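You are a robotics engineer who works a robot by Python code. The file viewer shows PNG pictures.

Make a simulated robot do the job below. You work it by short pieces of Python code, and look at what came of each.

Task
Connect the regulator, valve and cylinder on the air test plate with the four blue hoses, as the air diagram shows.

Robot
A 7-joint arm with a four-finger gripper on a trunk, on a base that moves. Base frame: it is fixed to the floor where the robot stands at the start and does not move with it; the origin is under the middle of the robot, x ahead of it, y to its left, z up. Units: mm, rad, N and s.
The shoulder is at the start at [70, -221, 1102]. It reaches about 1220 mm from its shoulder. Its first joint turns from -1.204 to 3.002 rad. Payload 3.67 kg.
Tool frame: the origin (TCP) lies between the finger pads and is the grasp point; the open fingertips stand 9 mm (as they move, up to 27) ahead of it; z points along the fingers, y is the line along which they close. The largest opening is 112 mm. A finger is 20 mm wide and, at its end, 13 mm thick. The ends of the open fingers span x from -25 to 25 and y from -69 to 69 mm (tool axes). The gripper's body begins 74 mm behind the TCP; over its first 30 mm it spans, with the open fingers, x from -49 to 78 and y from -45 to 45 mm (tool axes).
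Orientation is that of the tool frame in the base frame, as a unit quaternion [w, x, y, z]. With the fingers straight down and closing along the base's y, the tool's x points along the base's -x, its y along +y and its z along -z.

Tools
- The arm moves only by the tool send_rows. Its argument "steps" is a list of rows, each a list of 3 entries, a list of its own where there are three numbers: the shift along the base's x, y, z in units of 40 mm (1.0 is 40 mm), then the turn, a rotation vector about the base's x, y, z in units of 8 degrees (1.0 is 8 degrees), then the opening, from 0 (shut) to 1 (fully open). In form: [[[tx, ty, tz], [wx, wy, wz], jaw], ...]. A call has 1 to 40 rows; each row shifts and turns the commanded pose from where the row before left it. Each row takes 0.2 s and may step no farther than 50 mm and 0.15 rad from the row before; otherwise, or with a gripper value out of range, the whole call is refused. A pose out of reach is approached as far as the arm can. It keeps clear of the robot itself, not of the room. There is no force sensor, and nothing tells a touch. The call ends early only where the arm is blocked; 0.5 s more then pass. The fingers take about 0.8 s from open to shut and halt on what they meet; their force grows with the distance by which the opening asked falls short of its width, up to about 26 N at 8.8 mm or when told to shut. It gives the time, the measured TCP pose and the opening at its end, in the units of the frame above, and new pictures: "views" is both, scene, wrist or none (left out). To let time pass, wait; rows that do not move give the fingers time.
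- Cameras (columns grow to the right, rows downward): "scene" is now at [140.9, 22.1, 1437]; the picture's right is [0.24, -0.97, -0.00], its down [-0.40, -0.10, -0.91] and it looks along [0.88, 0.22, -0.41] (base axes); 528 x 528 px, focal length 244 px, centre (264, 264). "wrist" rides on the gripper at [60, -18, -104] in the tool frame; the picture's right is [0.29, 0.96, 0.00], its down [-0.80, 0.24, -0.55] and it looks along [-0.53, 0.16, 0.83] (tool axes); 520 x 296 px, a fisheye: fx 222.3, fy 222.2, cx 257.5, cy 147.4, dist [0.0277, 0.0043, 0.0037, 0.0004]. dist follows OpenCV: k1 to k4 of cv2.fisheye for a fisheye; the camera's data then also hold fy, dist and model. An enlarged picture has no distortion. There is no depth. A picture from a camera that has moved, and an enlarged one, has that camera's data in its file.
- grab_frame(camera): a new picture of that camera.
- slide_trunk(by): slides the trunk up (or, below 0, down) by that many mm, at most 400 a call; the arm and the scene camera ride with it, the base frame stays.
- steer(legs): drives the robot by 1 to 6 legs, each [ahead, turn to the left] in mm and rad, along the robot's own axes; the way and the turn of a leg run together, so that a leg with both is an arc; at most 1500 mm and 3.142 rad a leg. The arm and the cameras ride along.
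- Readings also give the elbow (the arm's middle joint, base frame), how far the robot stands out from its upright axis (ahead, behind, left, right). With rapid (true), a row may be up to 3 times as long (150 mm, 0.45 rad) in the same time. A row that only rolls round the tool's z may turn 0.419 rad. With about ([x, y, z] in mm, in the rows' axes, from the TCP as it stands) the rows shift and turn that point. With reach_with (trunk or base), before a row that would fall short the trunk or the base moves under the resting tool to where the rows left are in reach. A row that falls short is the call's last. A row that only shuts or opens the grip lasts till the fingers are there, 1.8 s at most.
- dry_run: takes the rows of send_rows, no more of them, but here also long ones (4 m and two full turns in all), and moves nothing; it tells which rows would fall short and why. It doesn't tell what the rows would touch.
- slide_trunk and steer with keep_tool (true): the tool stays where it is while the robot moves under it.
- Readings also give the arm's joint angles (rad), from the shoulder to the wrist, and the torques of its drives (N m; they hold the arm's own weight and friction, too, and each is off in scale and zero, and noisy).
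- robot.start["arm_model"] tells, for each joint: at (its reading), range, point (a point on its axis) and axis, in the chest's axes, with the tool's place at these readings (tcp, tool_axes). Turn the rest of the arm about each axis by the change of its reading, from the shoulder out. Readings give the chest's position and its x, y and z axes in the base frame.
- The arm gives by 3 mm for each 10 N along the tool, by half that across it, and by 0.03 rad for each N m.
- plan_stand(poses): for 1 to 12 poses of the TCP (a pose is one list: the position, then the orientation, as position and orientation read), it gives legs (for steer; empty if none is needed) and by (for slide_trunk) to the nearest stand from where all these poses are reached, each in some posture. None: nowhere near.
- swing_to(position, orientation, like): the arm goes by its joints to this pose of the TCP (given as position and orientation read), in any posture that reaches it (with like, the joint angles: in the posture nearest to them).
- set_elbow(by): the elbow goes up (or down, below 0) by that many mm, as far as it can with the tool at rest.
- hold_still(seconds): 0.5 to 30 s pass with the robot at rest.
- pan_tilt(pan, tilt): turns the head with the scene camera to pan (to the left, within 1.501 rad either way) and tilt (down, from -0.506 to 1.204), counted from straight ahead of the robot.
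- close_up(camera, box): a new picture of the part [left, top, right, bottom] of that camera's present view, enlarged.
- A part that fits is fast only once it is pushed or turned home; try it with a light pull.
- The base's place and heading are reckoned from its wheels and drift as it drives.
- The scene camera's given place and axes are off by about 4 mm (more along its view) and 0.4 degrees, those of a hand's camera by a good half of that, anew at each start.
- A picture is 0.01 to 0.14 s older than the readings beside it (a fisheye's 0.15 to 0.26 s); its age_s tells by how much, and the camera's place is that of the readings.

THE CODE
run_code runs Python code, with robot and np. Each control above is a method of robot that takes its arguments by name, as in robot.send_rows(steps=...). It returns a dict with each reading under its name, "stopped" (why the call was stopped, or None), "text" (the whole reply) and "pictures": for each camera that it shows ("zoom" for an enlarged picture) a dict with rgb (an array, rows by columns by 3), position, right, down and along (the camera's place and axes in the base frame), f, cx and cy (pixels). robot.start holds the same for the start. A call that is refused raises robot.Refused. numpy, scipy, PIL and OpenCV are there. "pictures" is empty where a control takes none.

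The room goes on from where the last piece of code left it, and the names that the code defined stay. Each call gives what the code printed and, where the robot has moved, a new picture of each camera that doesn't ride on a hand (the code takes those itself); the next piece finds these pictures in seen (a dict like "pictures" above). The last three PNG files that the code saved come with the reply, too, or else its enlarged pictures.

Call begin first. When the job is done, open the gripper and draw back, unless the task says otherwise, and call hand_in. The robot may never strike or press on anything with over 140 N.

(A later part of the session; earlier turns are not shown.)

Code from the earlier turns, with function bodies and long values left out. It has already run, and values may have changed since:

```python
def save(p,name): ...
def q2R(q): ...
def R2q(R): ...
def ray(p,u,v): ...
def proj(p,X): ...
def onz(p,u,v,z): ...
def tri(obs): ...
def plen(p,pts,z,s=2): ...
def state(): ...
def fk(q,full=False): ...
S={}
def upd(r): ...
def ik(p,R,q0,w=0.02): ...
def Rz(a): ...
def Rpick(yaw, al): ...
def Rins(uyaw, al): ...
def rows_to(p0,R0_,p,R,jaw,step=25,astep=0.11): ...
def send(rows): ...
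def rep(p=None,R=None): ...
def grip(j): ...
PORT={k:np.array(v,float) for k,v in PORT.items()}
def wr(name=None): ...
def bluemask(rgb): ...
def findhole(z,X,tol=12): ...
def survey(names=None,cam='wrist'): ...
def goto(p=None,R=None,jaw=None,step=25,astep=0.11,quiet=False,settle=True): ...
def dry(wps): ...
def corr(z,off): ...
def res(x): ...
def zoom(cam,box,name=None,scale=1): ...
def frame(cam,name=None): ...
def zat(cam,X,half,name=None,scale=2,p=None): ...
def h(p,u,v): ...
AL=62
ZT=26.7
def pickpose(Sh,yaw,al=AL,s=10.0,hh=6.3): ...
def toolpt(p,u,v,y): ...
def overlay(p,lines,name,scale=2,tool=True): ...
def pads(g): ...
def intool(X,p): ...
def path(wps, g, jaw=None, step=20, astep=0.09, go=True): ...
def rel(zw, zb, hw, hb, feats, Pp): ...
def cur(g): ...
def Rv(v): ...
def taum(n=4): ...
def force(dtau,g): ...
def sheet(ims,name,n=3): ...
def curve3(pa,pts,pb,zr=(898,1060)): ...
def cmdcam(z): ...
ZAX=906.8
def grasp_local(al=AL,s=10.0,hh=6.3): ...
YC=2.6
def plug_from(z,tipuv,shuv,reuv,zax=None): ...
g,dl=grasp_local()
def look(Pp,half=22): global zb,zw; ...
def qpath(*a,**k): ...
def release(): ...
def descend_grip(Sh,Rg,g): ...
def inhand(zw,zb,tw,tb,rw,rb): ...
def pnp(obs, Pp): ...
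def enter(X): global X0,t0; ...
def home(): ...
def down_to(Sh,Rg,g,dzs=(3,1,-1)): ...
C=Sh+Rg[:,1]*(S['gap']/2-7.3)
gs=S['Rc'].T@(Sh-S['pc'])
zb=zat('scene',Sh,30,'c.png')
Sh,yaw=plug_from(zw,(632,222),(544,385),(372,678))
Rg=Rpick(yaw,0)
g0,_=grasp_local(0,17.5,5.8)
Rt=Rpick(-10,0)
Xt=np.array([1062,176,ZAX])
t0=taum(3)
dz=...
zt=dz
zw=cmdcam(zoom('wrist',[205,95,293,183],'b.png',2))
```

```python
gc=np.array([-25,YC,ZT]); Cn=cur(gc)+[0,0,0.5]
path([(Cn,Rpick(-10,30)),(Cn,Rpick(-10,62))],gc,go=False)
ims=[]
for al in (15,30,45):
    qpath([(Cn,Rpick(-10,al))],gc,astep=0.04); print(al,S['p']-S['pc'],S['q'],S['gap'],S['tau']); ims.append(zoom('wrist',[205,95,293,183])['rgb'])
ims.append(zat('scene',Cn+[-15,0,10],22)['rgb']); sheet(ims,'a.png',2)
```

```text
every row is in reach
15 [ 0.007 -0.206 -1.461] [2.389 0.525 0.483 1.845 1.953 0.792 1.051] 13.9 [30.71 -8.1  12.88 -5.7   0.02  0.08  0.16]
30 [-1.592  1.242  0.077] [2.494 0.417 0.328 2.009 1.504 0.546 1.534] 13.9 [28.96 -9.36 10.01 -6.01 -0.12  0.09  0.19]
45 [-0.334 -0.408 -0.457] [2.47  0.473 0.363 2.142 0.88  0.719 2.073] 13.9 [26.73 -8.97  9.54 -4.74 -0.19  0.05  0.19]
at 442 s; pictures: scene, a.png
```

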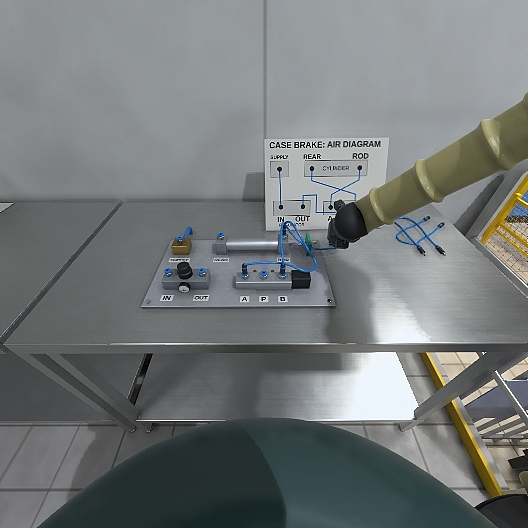

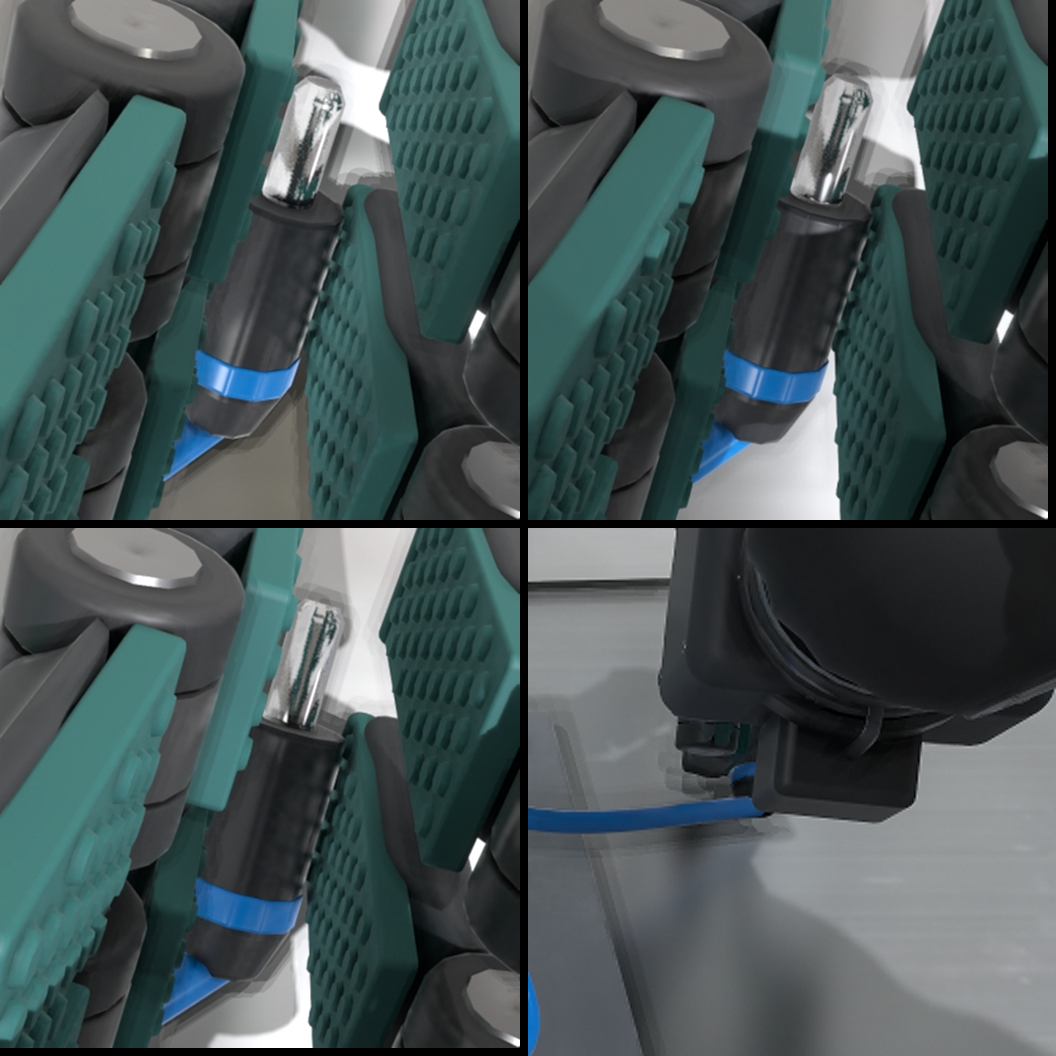

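```python
ims=[]
qpath([(Cn,Rpick(-10,62))],gc,astep=0.04); t1=taum(3); ims.append(zoom('wrist',[205,95,293,183])['rgb'])
for dz in (-1.5,-3,-4.5,-6):
    qpath([(Cn+[0,0,dz],Rpick(-10,62))],gc,step=1); F=force(taum(3)-t1,gc); print(dz,F,S['p']-S['pc'],S['gap']); ims.append(zoom('wrist',[205,95,293,183])['rgb'])
    if F[2]>4: break
ims.append(zat('scene',Cn+[-60,0,10],44)['rgb']); sheet(ims,'a.png',3)
```

```text
-1.5 [-0.69   0.501  3.245] [ 0.141 -1.755 -0.109] 13.9
-3 [-1.463 -1.618  4.721] [ 0.241 -1.555  1.391] 13.9
at 449 s; pictures: scene, a.png
```

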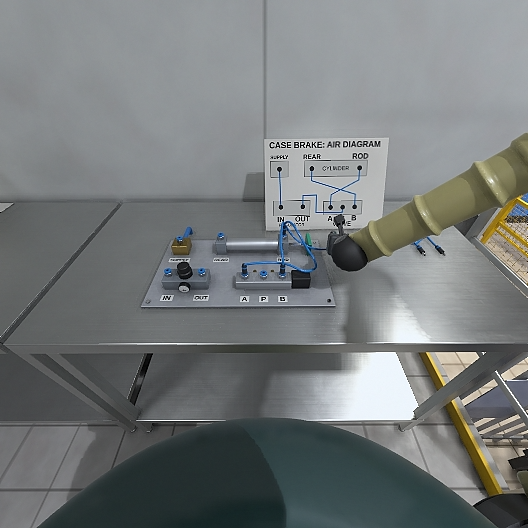

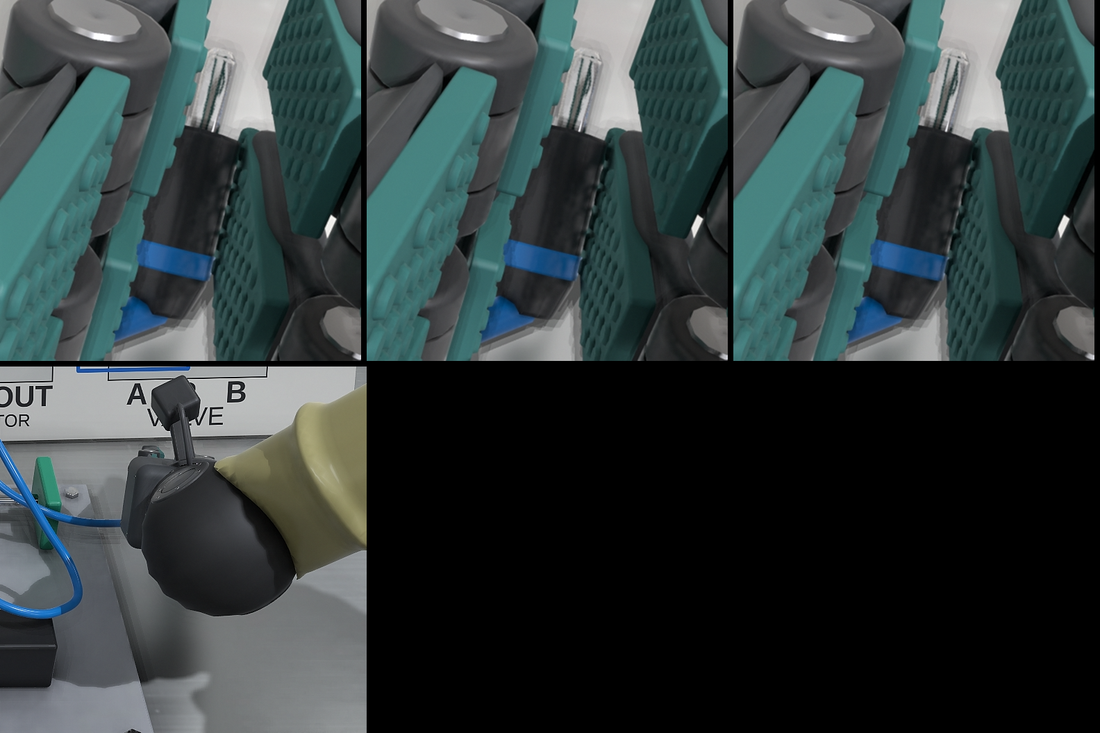

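```python
Rg=Rpick(-18,62); C2=np.array([985,180,Cn[2]])
qpath([(Cn+[0,0,5],Rpick(-10,62)),(C2+[0,0,5],Rg)],gc,step=6,astep=0.04); t1=taum(3)
for dz in (2,0.5,-1,-2.5):
    qpath([(C2+[0,0,dz],Rg)],gc,step=1.5); F=force(taum(3)-t1,gc); print(dz,F)
    if F[2]>2.2: break
qpath([(C2+[0,0,dz+1],Rg)],gc,step=1.5)
i0=zoom('wrist',[205,95,293,183])['rgb']; i2=zat('scene',C2+[-60,40,10],50)['rgb']
grip(0.15)
zw=cmdcam(zoom('wrist',[205,95,293,183],'b.png',2)); sheet([i0,i2],'a.png',2)
```

```text
2 [-0.34   0.257  0.225]
0.5 [ 0.984 -0.213 -0.372]
-1 [0.519 0.371 1.175]
-2.5 [ 0.164 -1.125  4.65 ]
gap 16.8
at 461 s; pictures: scene, b.png, a.png
```

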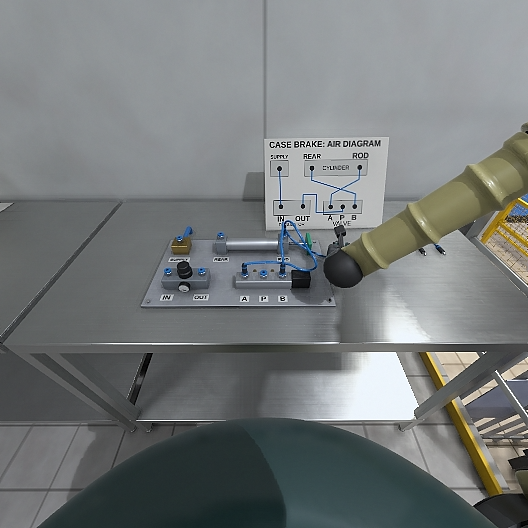

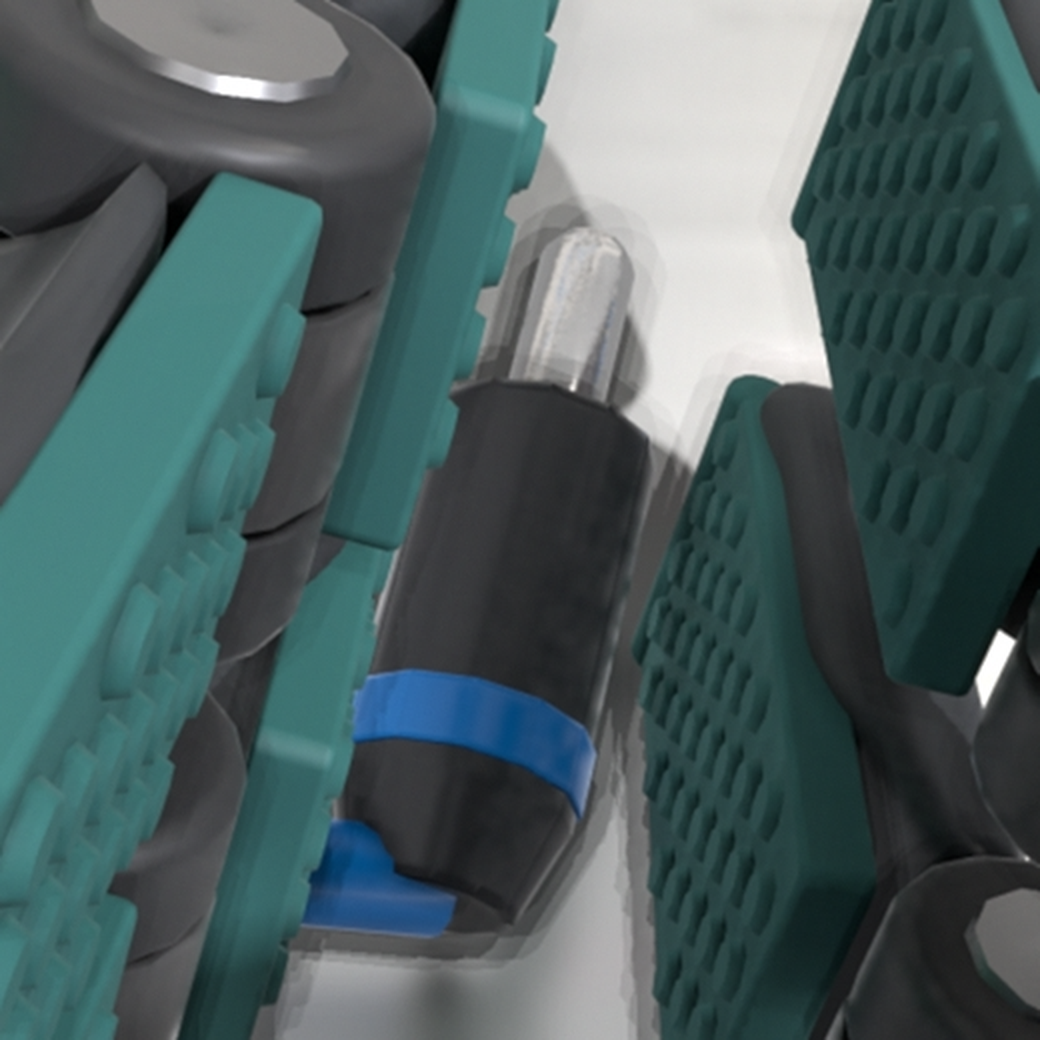

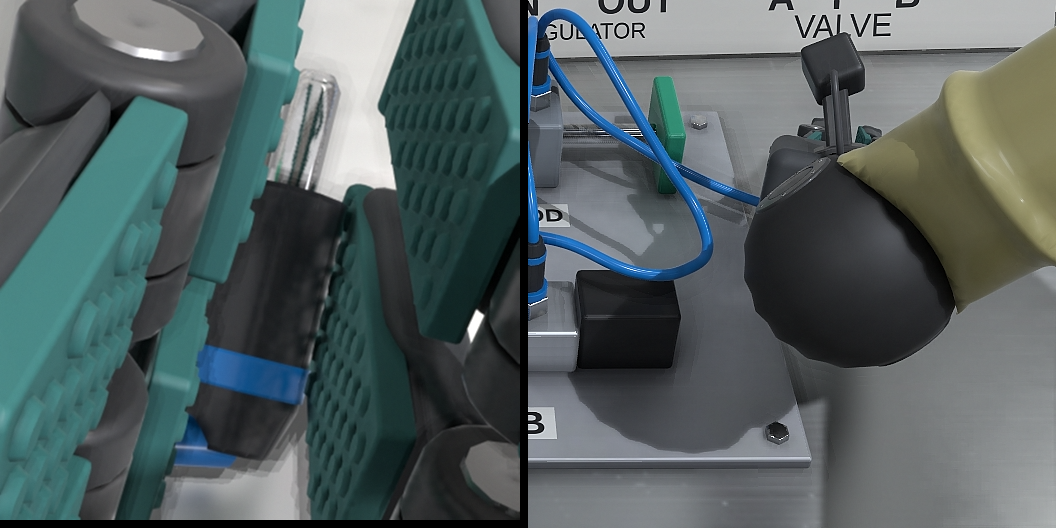

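```python
grip(0)
X=cur(g); i0=zoom('wrist',[205,95,293,183])['rgb']
qpath([(X+[0,0,20],Rg)],g,step=6)
path([([1005,200,1000],Rpick(-10,50)),([1040,270,1085],Rpick(15,40))],g,step=12)
zc=zoom('scene',[220,150,380,310],'a.png',2)
path([([1060,380,1095],Rpick(50,30)),([1045,480,1085],Rpick(70,10))],g,step=12)
zc=zoom('scene',[190,150,350,310],'c.png',2); zw=zoom('wrist',[205,95,293,183],'b.png',2)
```

```text
gap 14.1
p [1031.4  269.6 1119.1] gap 14.1 q [2.721 0.503 0.487 2.056 1.723 0.501 1.004] trunk 1100.6 err [ 1.388 -0.416 -0.328] [-0.186  0.256 -0.142]
elbow [564.3, -38.3, 1512.2] tau [24.88 -9.72 11.83 -8.19 -0.43 -0.58  0.09]
p [1045.7  488.3 1119.4] gap 14.1 q [ 2.271  0.295  1.038  1.532  2.304  1.208 -0.257] trunk 1100.9 err [ 0.112 -0.917 -0.237] [-0.648  0.285  0.318]
elbow [746.3, 77.8, 1413.9] tau [34.8   4.21 17.99 -7.44  0.45 -0.46  0.07]
at 471 s; pictures: scene, a.png, c.png, b.png
```

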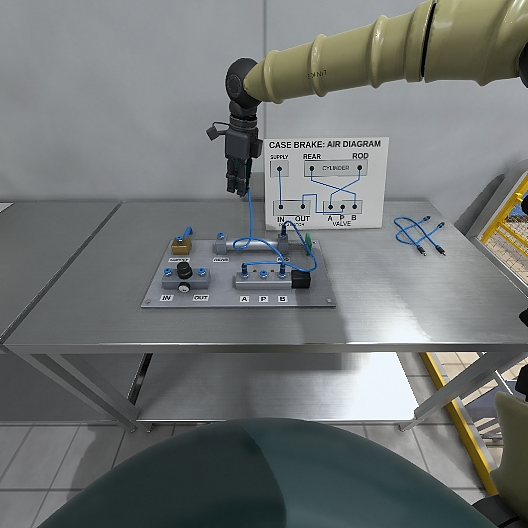

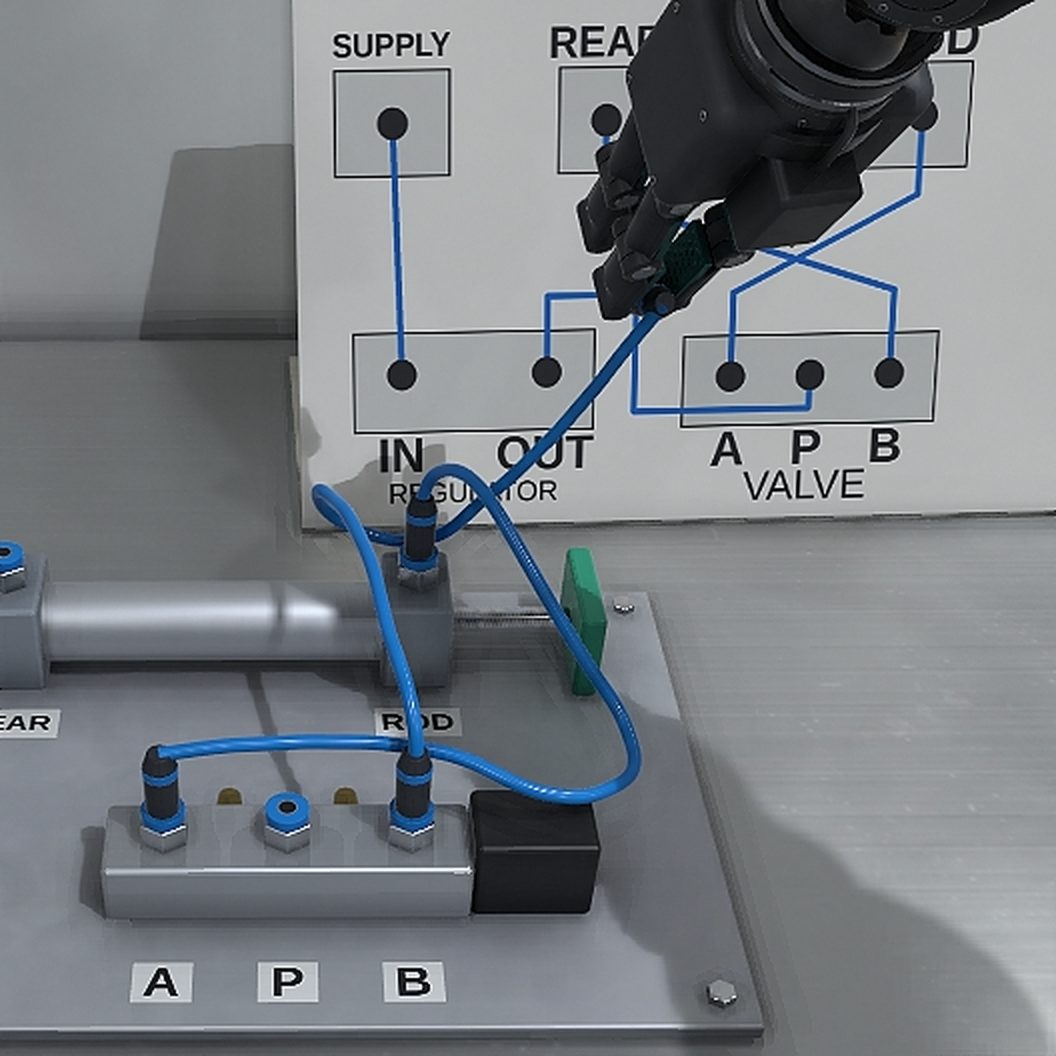

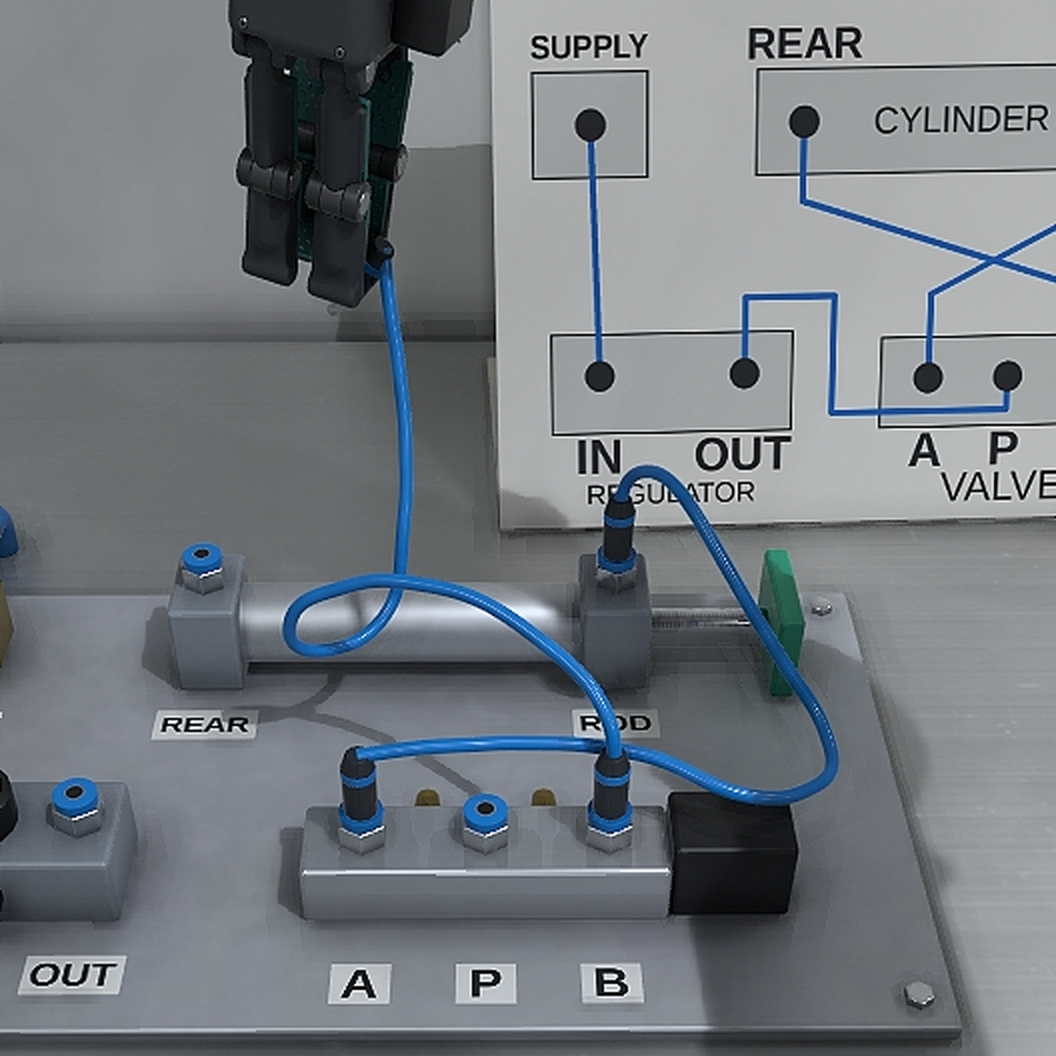

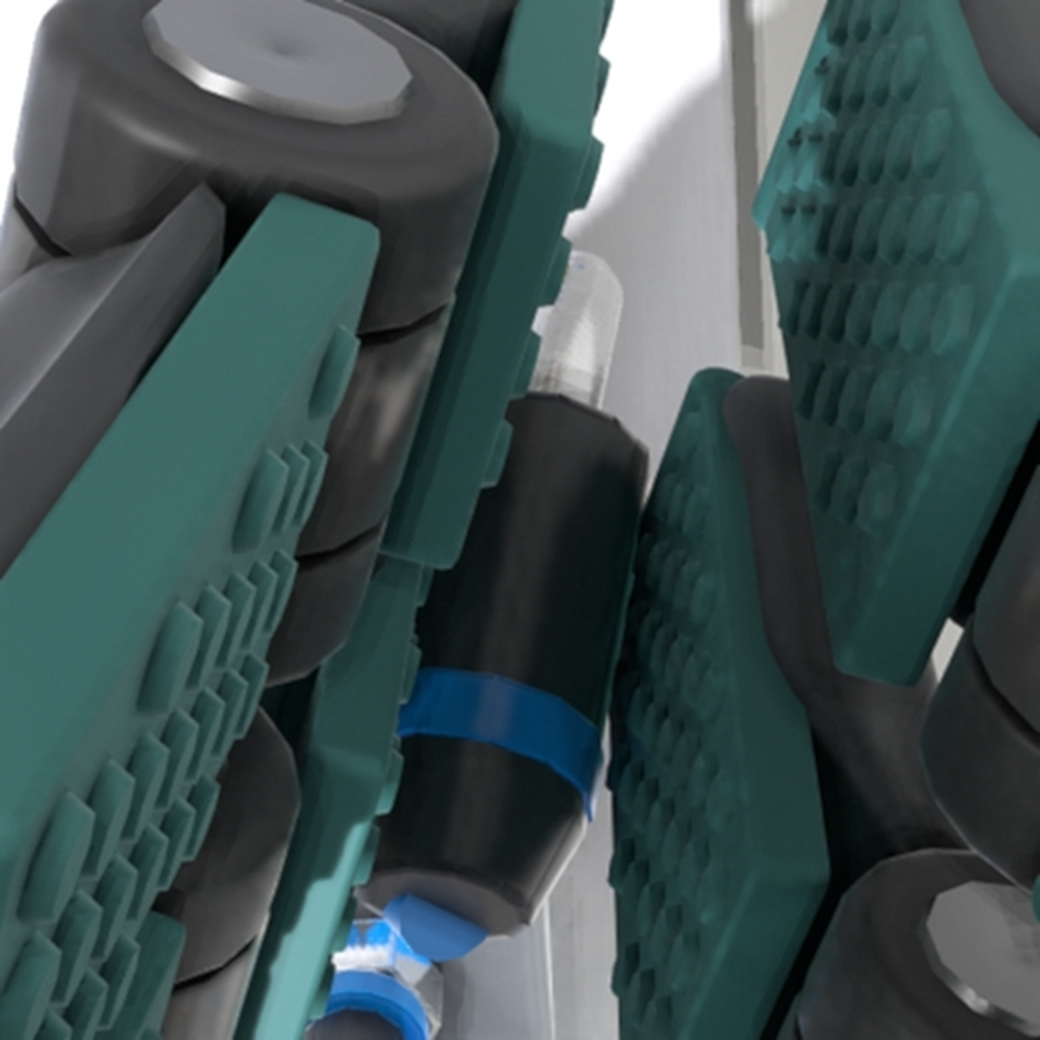

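```python
path([([1040,580,1085],Rins(80,AL)),([1010,660,1060],Rins(85,AL))],g,step=12)
zc=zoom('scene',[160,150,340,330],'a.png',2)
path([([950,670,1040],Rins(85,AL)),([960,600,1030],Rins(80,AL))],g,step=12)
zc=zoom('scene',[160,150,340,330],'c.png',2)
```

```text
p [1011.5  688.8 1081.7] gap 14.1 q [ 2.161 -0.34   0.979  0.974  2.281  1.806 -0.457] trunk 1100.5 err [ 1.623  0.373 -0.138] [-0.692  0.23  -0.232]
elbow [756.0, 397.9, 1352.2] tau [36.04 22.16 11.12 -8.49  0.05  0.48  0.02]
p [ 962.1  629.3 1051.6] gap 14.1 q [ 2.234 -0.211  0.97   1.292  2.332  1.679 -0.271] trunk 1100.5 err [-0.255  0.97  -0.238] [-0.598  0.078  0.042]
elbow [753.9, 336.8, 1394.8] tau [34.58 19.9  10.92 -8.33 -0.1   0.42  0.14]
at 478 s; pictures: scene, a.png, c.png
```

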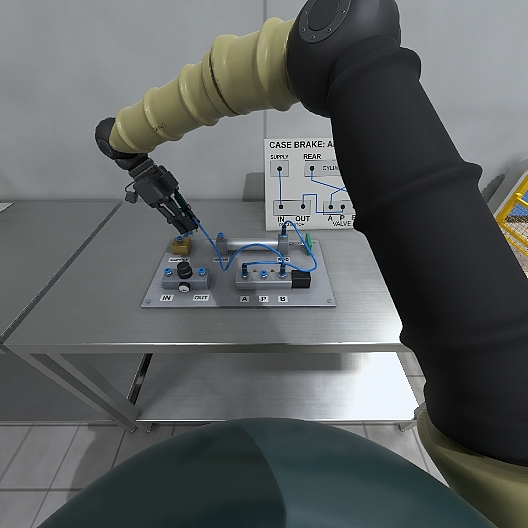

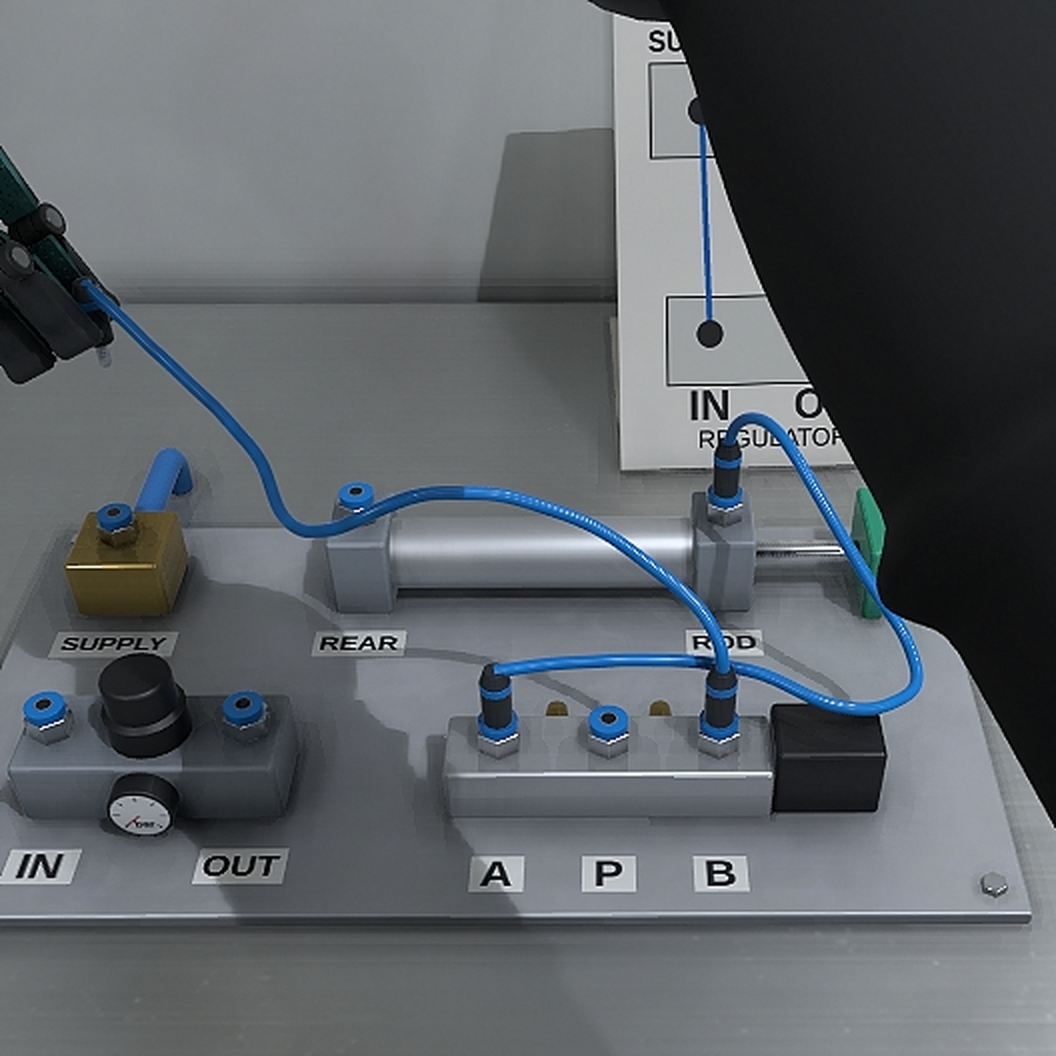

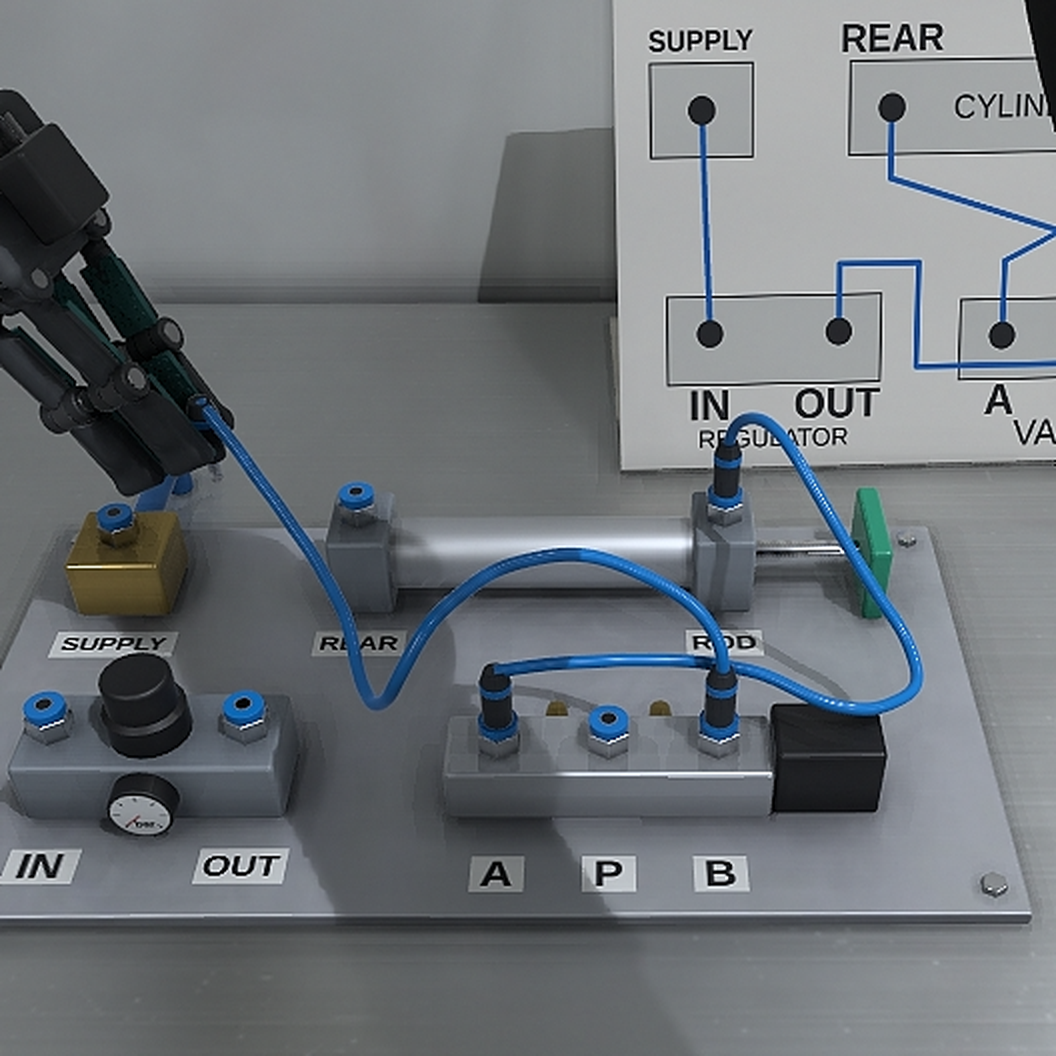

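```python
gt=g+12*dl; Pp=PORT['REAR']; Ri=Rins(80,61.5)
path([(Pp+[0,0,40],Ri),(Pp+[0,0,14],Ri)],gt,step=8)
zc=zoom('scene',[160,150,340,330],'a.png',2); look(Pp)
```

```text
p [1019.6  580.8 1017.5] gap 14.1 q [ 2.168 -0.169  0.902  1.248  2.265  1.655 -0.351] trunk 1101.1 err [ 0.128 -1.455 -1.688] [-0.522 -0.031  0.142]
elbow [778.7, 315.0, 1366.4] tau [36.56 16.76 12.21 -8.78 -0.09  0.57  0.13]
at 482 s; pictures: scene, a.png, b.png, c.png
```

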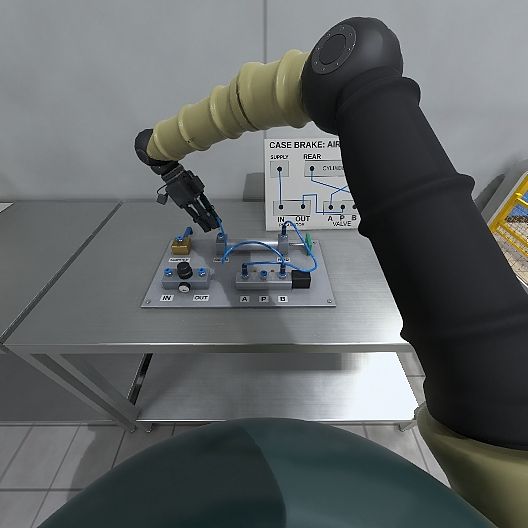

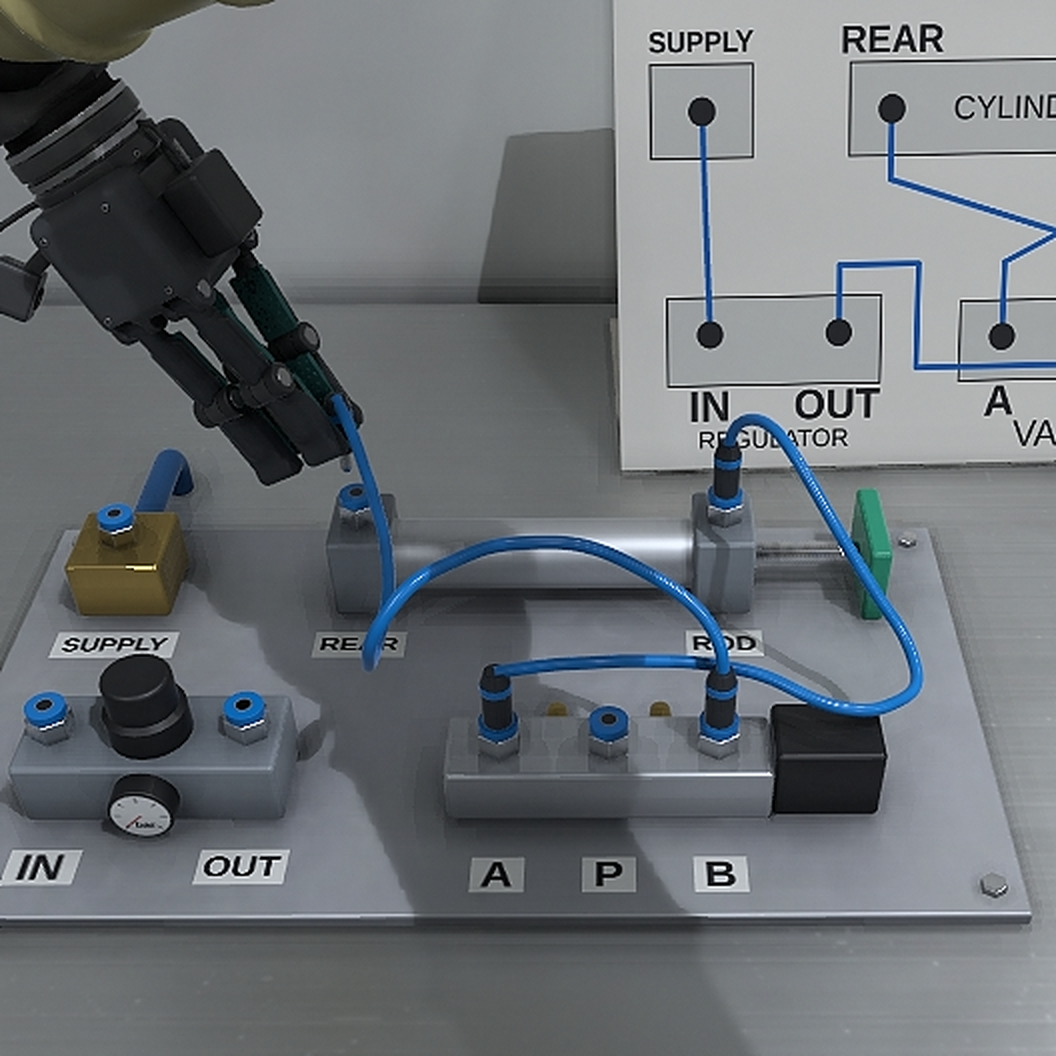

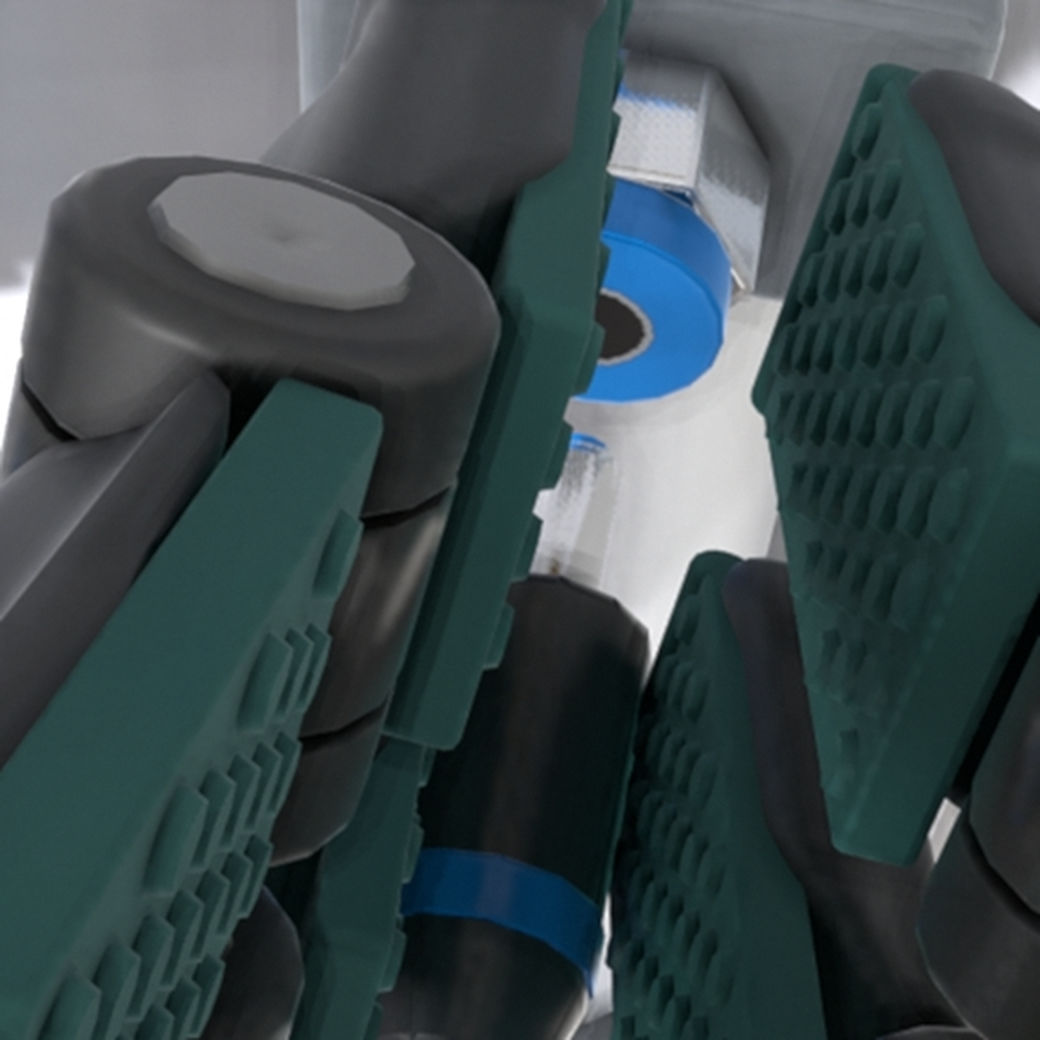

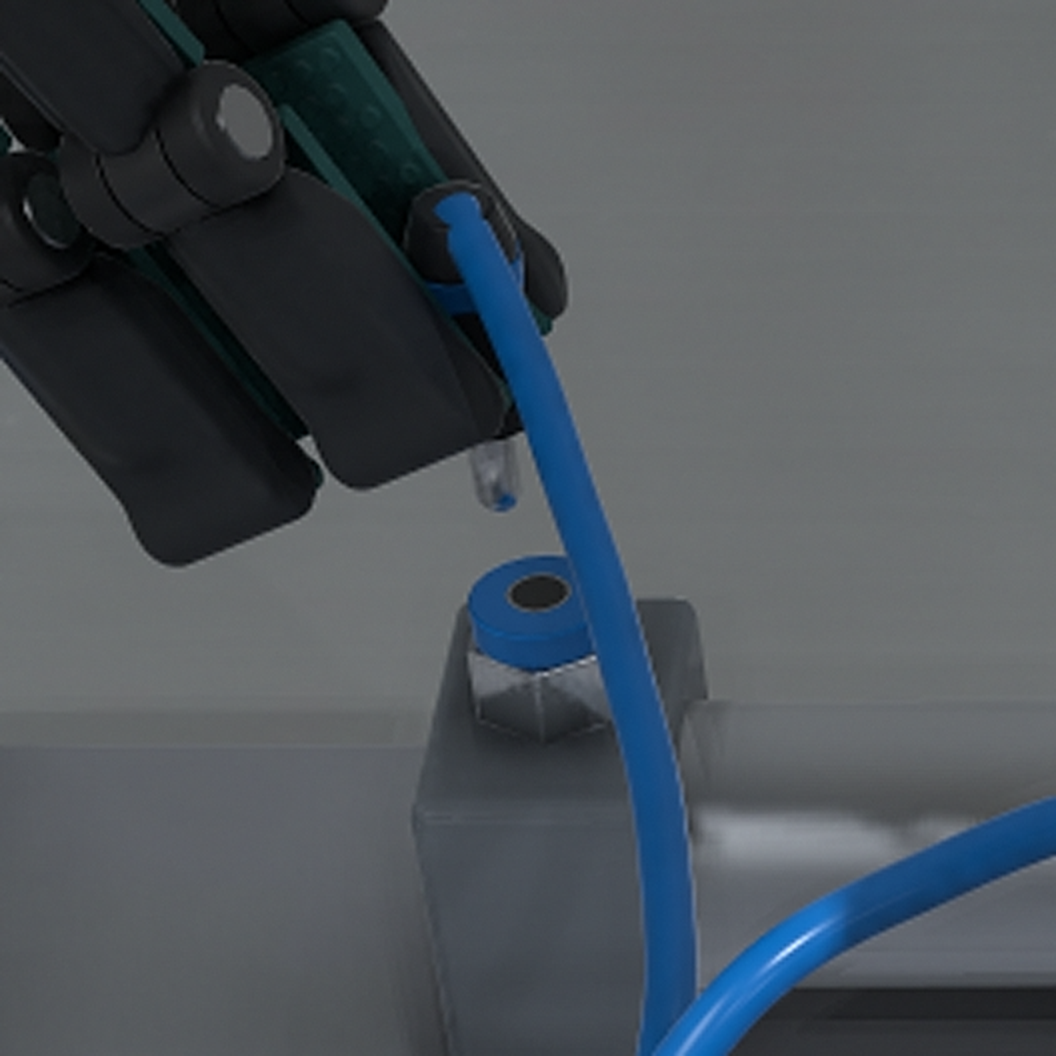

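```python
o_,cams=rel(zw,zb,(602,327),(538,593),[((581,460),(497,492))],Pp)
qpath([(cur(gt)-o_[0]+[0,0,9],Ri),(cur(gt)-o_[0]+[0,0,6],Ri)],gt,step=2)
look(Pp)
```

```text
cam shift [-0.477  2.653 -3.306]
cam shift [ 0.093 -0.048  0.114]
feature - hole [ 0.754  3.836 14.313] [0.64, 0.64]
at 483 s; pictures: scene, b.png, c.png
```

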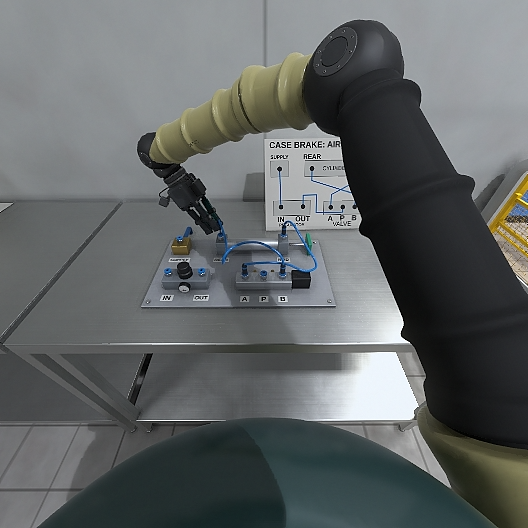

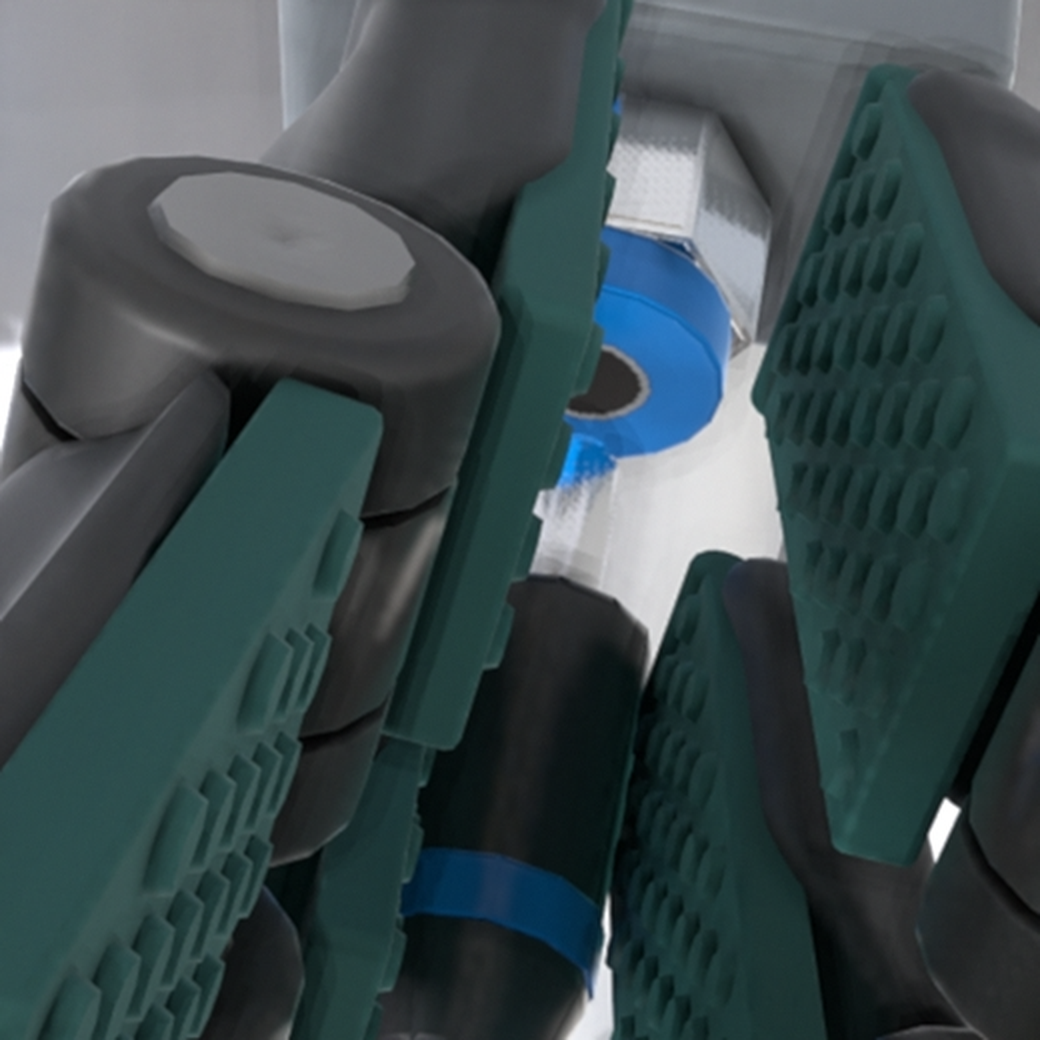

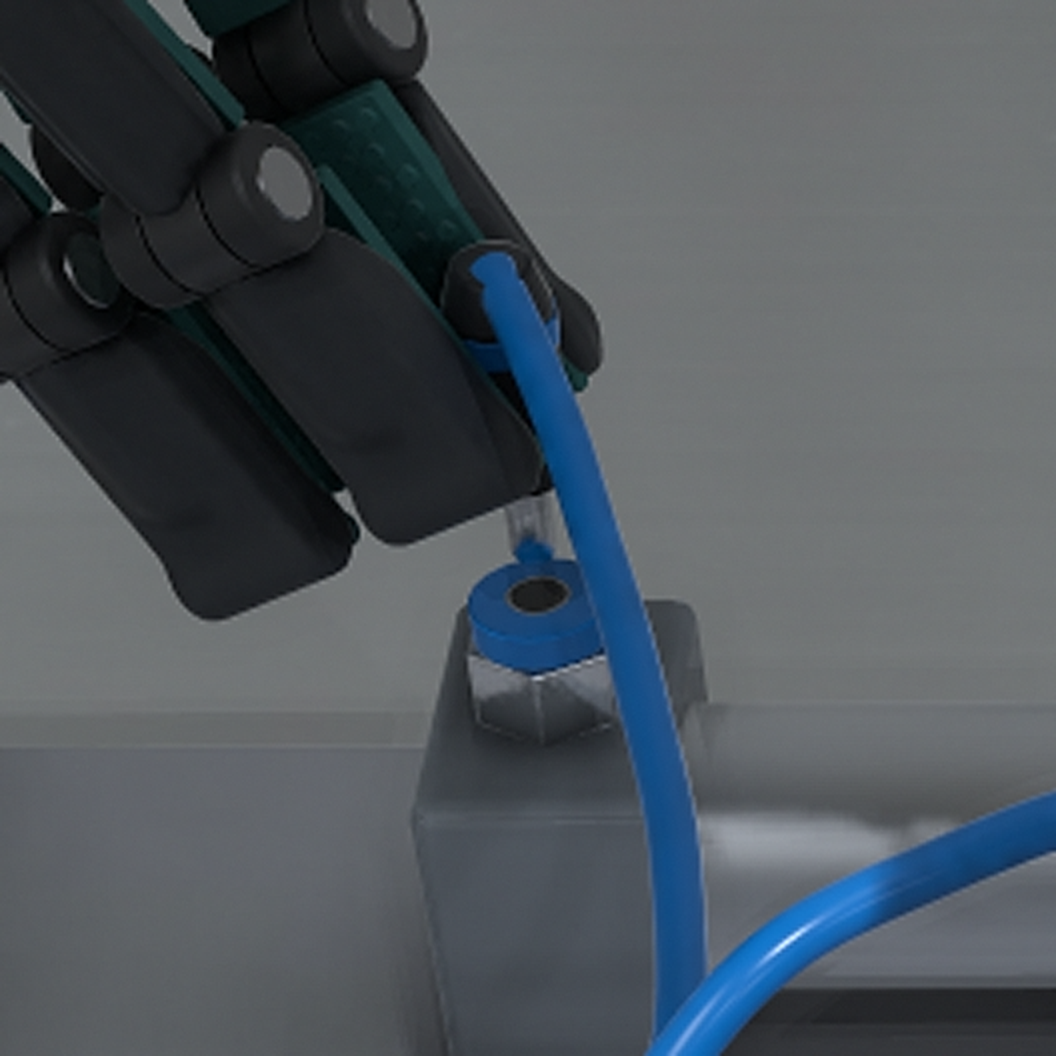

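```python
o_,cams=rel(zw,zb,(598,381),(538,594),[((581,460),(532,548))],Pp)
if enter(cur(gt)-o_[0]+[0,0,5.8]): home()
zb=zat('scene',Pp+[0,0,10],22,'c.png')
```

```text
cam shift [-1.361  1.929 -2.467]
cam shift [ 0.055 -0.027  0.068]
feature - hole [0.068 0.118 6.71 ] [0.34, 0.34]
-6 F [ 0.516 -0.973  0.485] [-0.951 -0.301 -0.764]
-9 F [ 0.345 -0.526  1.49 ] [-0.151  0.799 -0.564]
-12 F [-0.022 -0.331  1.835] [0.349 0.099 0.036]
-16 F [-0.017  1.152  4.079] z 995.6 gap 14.1
-20 F [0.991 1.233 9.411] z 994.6 gap 14.1
-23 F [ 0.846 -1.465  7.341] z 989.8 gap 14.1
-26 F [ 1.121 -1.569 10.52 ] z 989.5 gap 14.1
-28 F [-0.681 -1.715 14.706] z 989.4 gap 14.1
-30 F [ 2.744 -3.643 20.275] z 990.0 gap 14.1
-18.8 F [ 0.099 -0.233  1.567] z 990.5 gap 14.1
-30 F [ 2.35  -1.431 18.99 ] z 990.0 gap 14.1
at 511 s; pictures: scene, a.png, c.png
```

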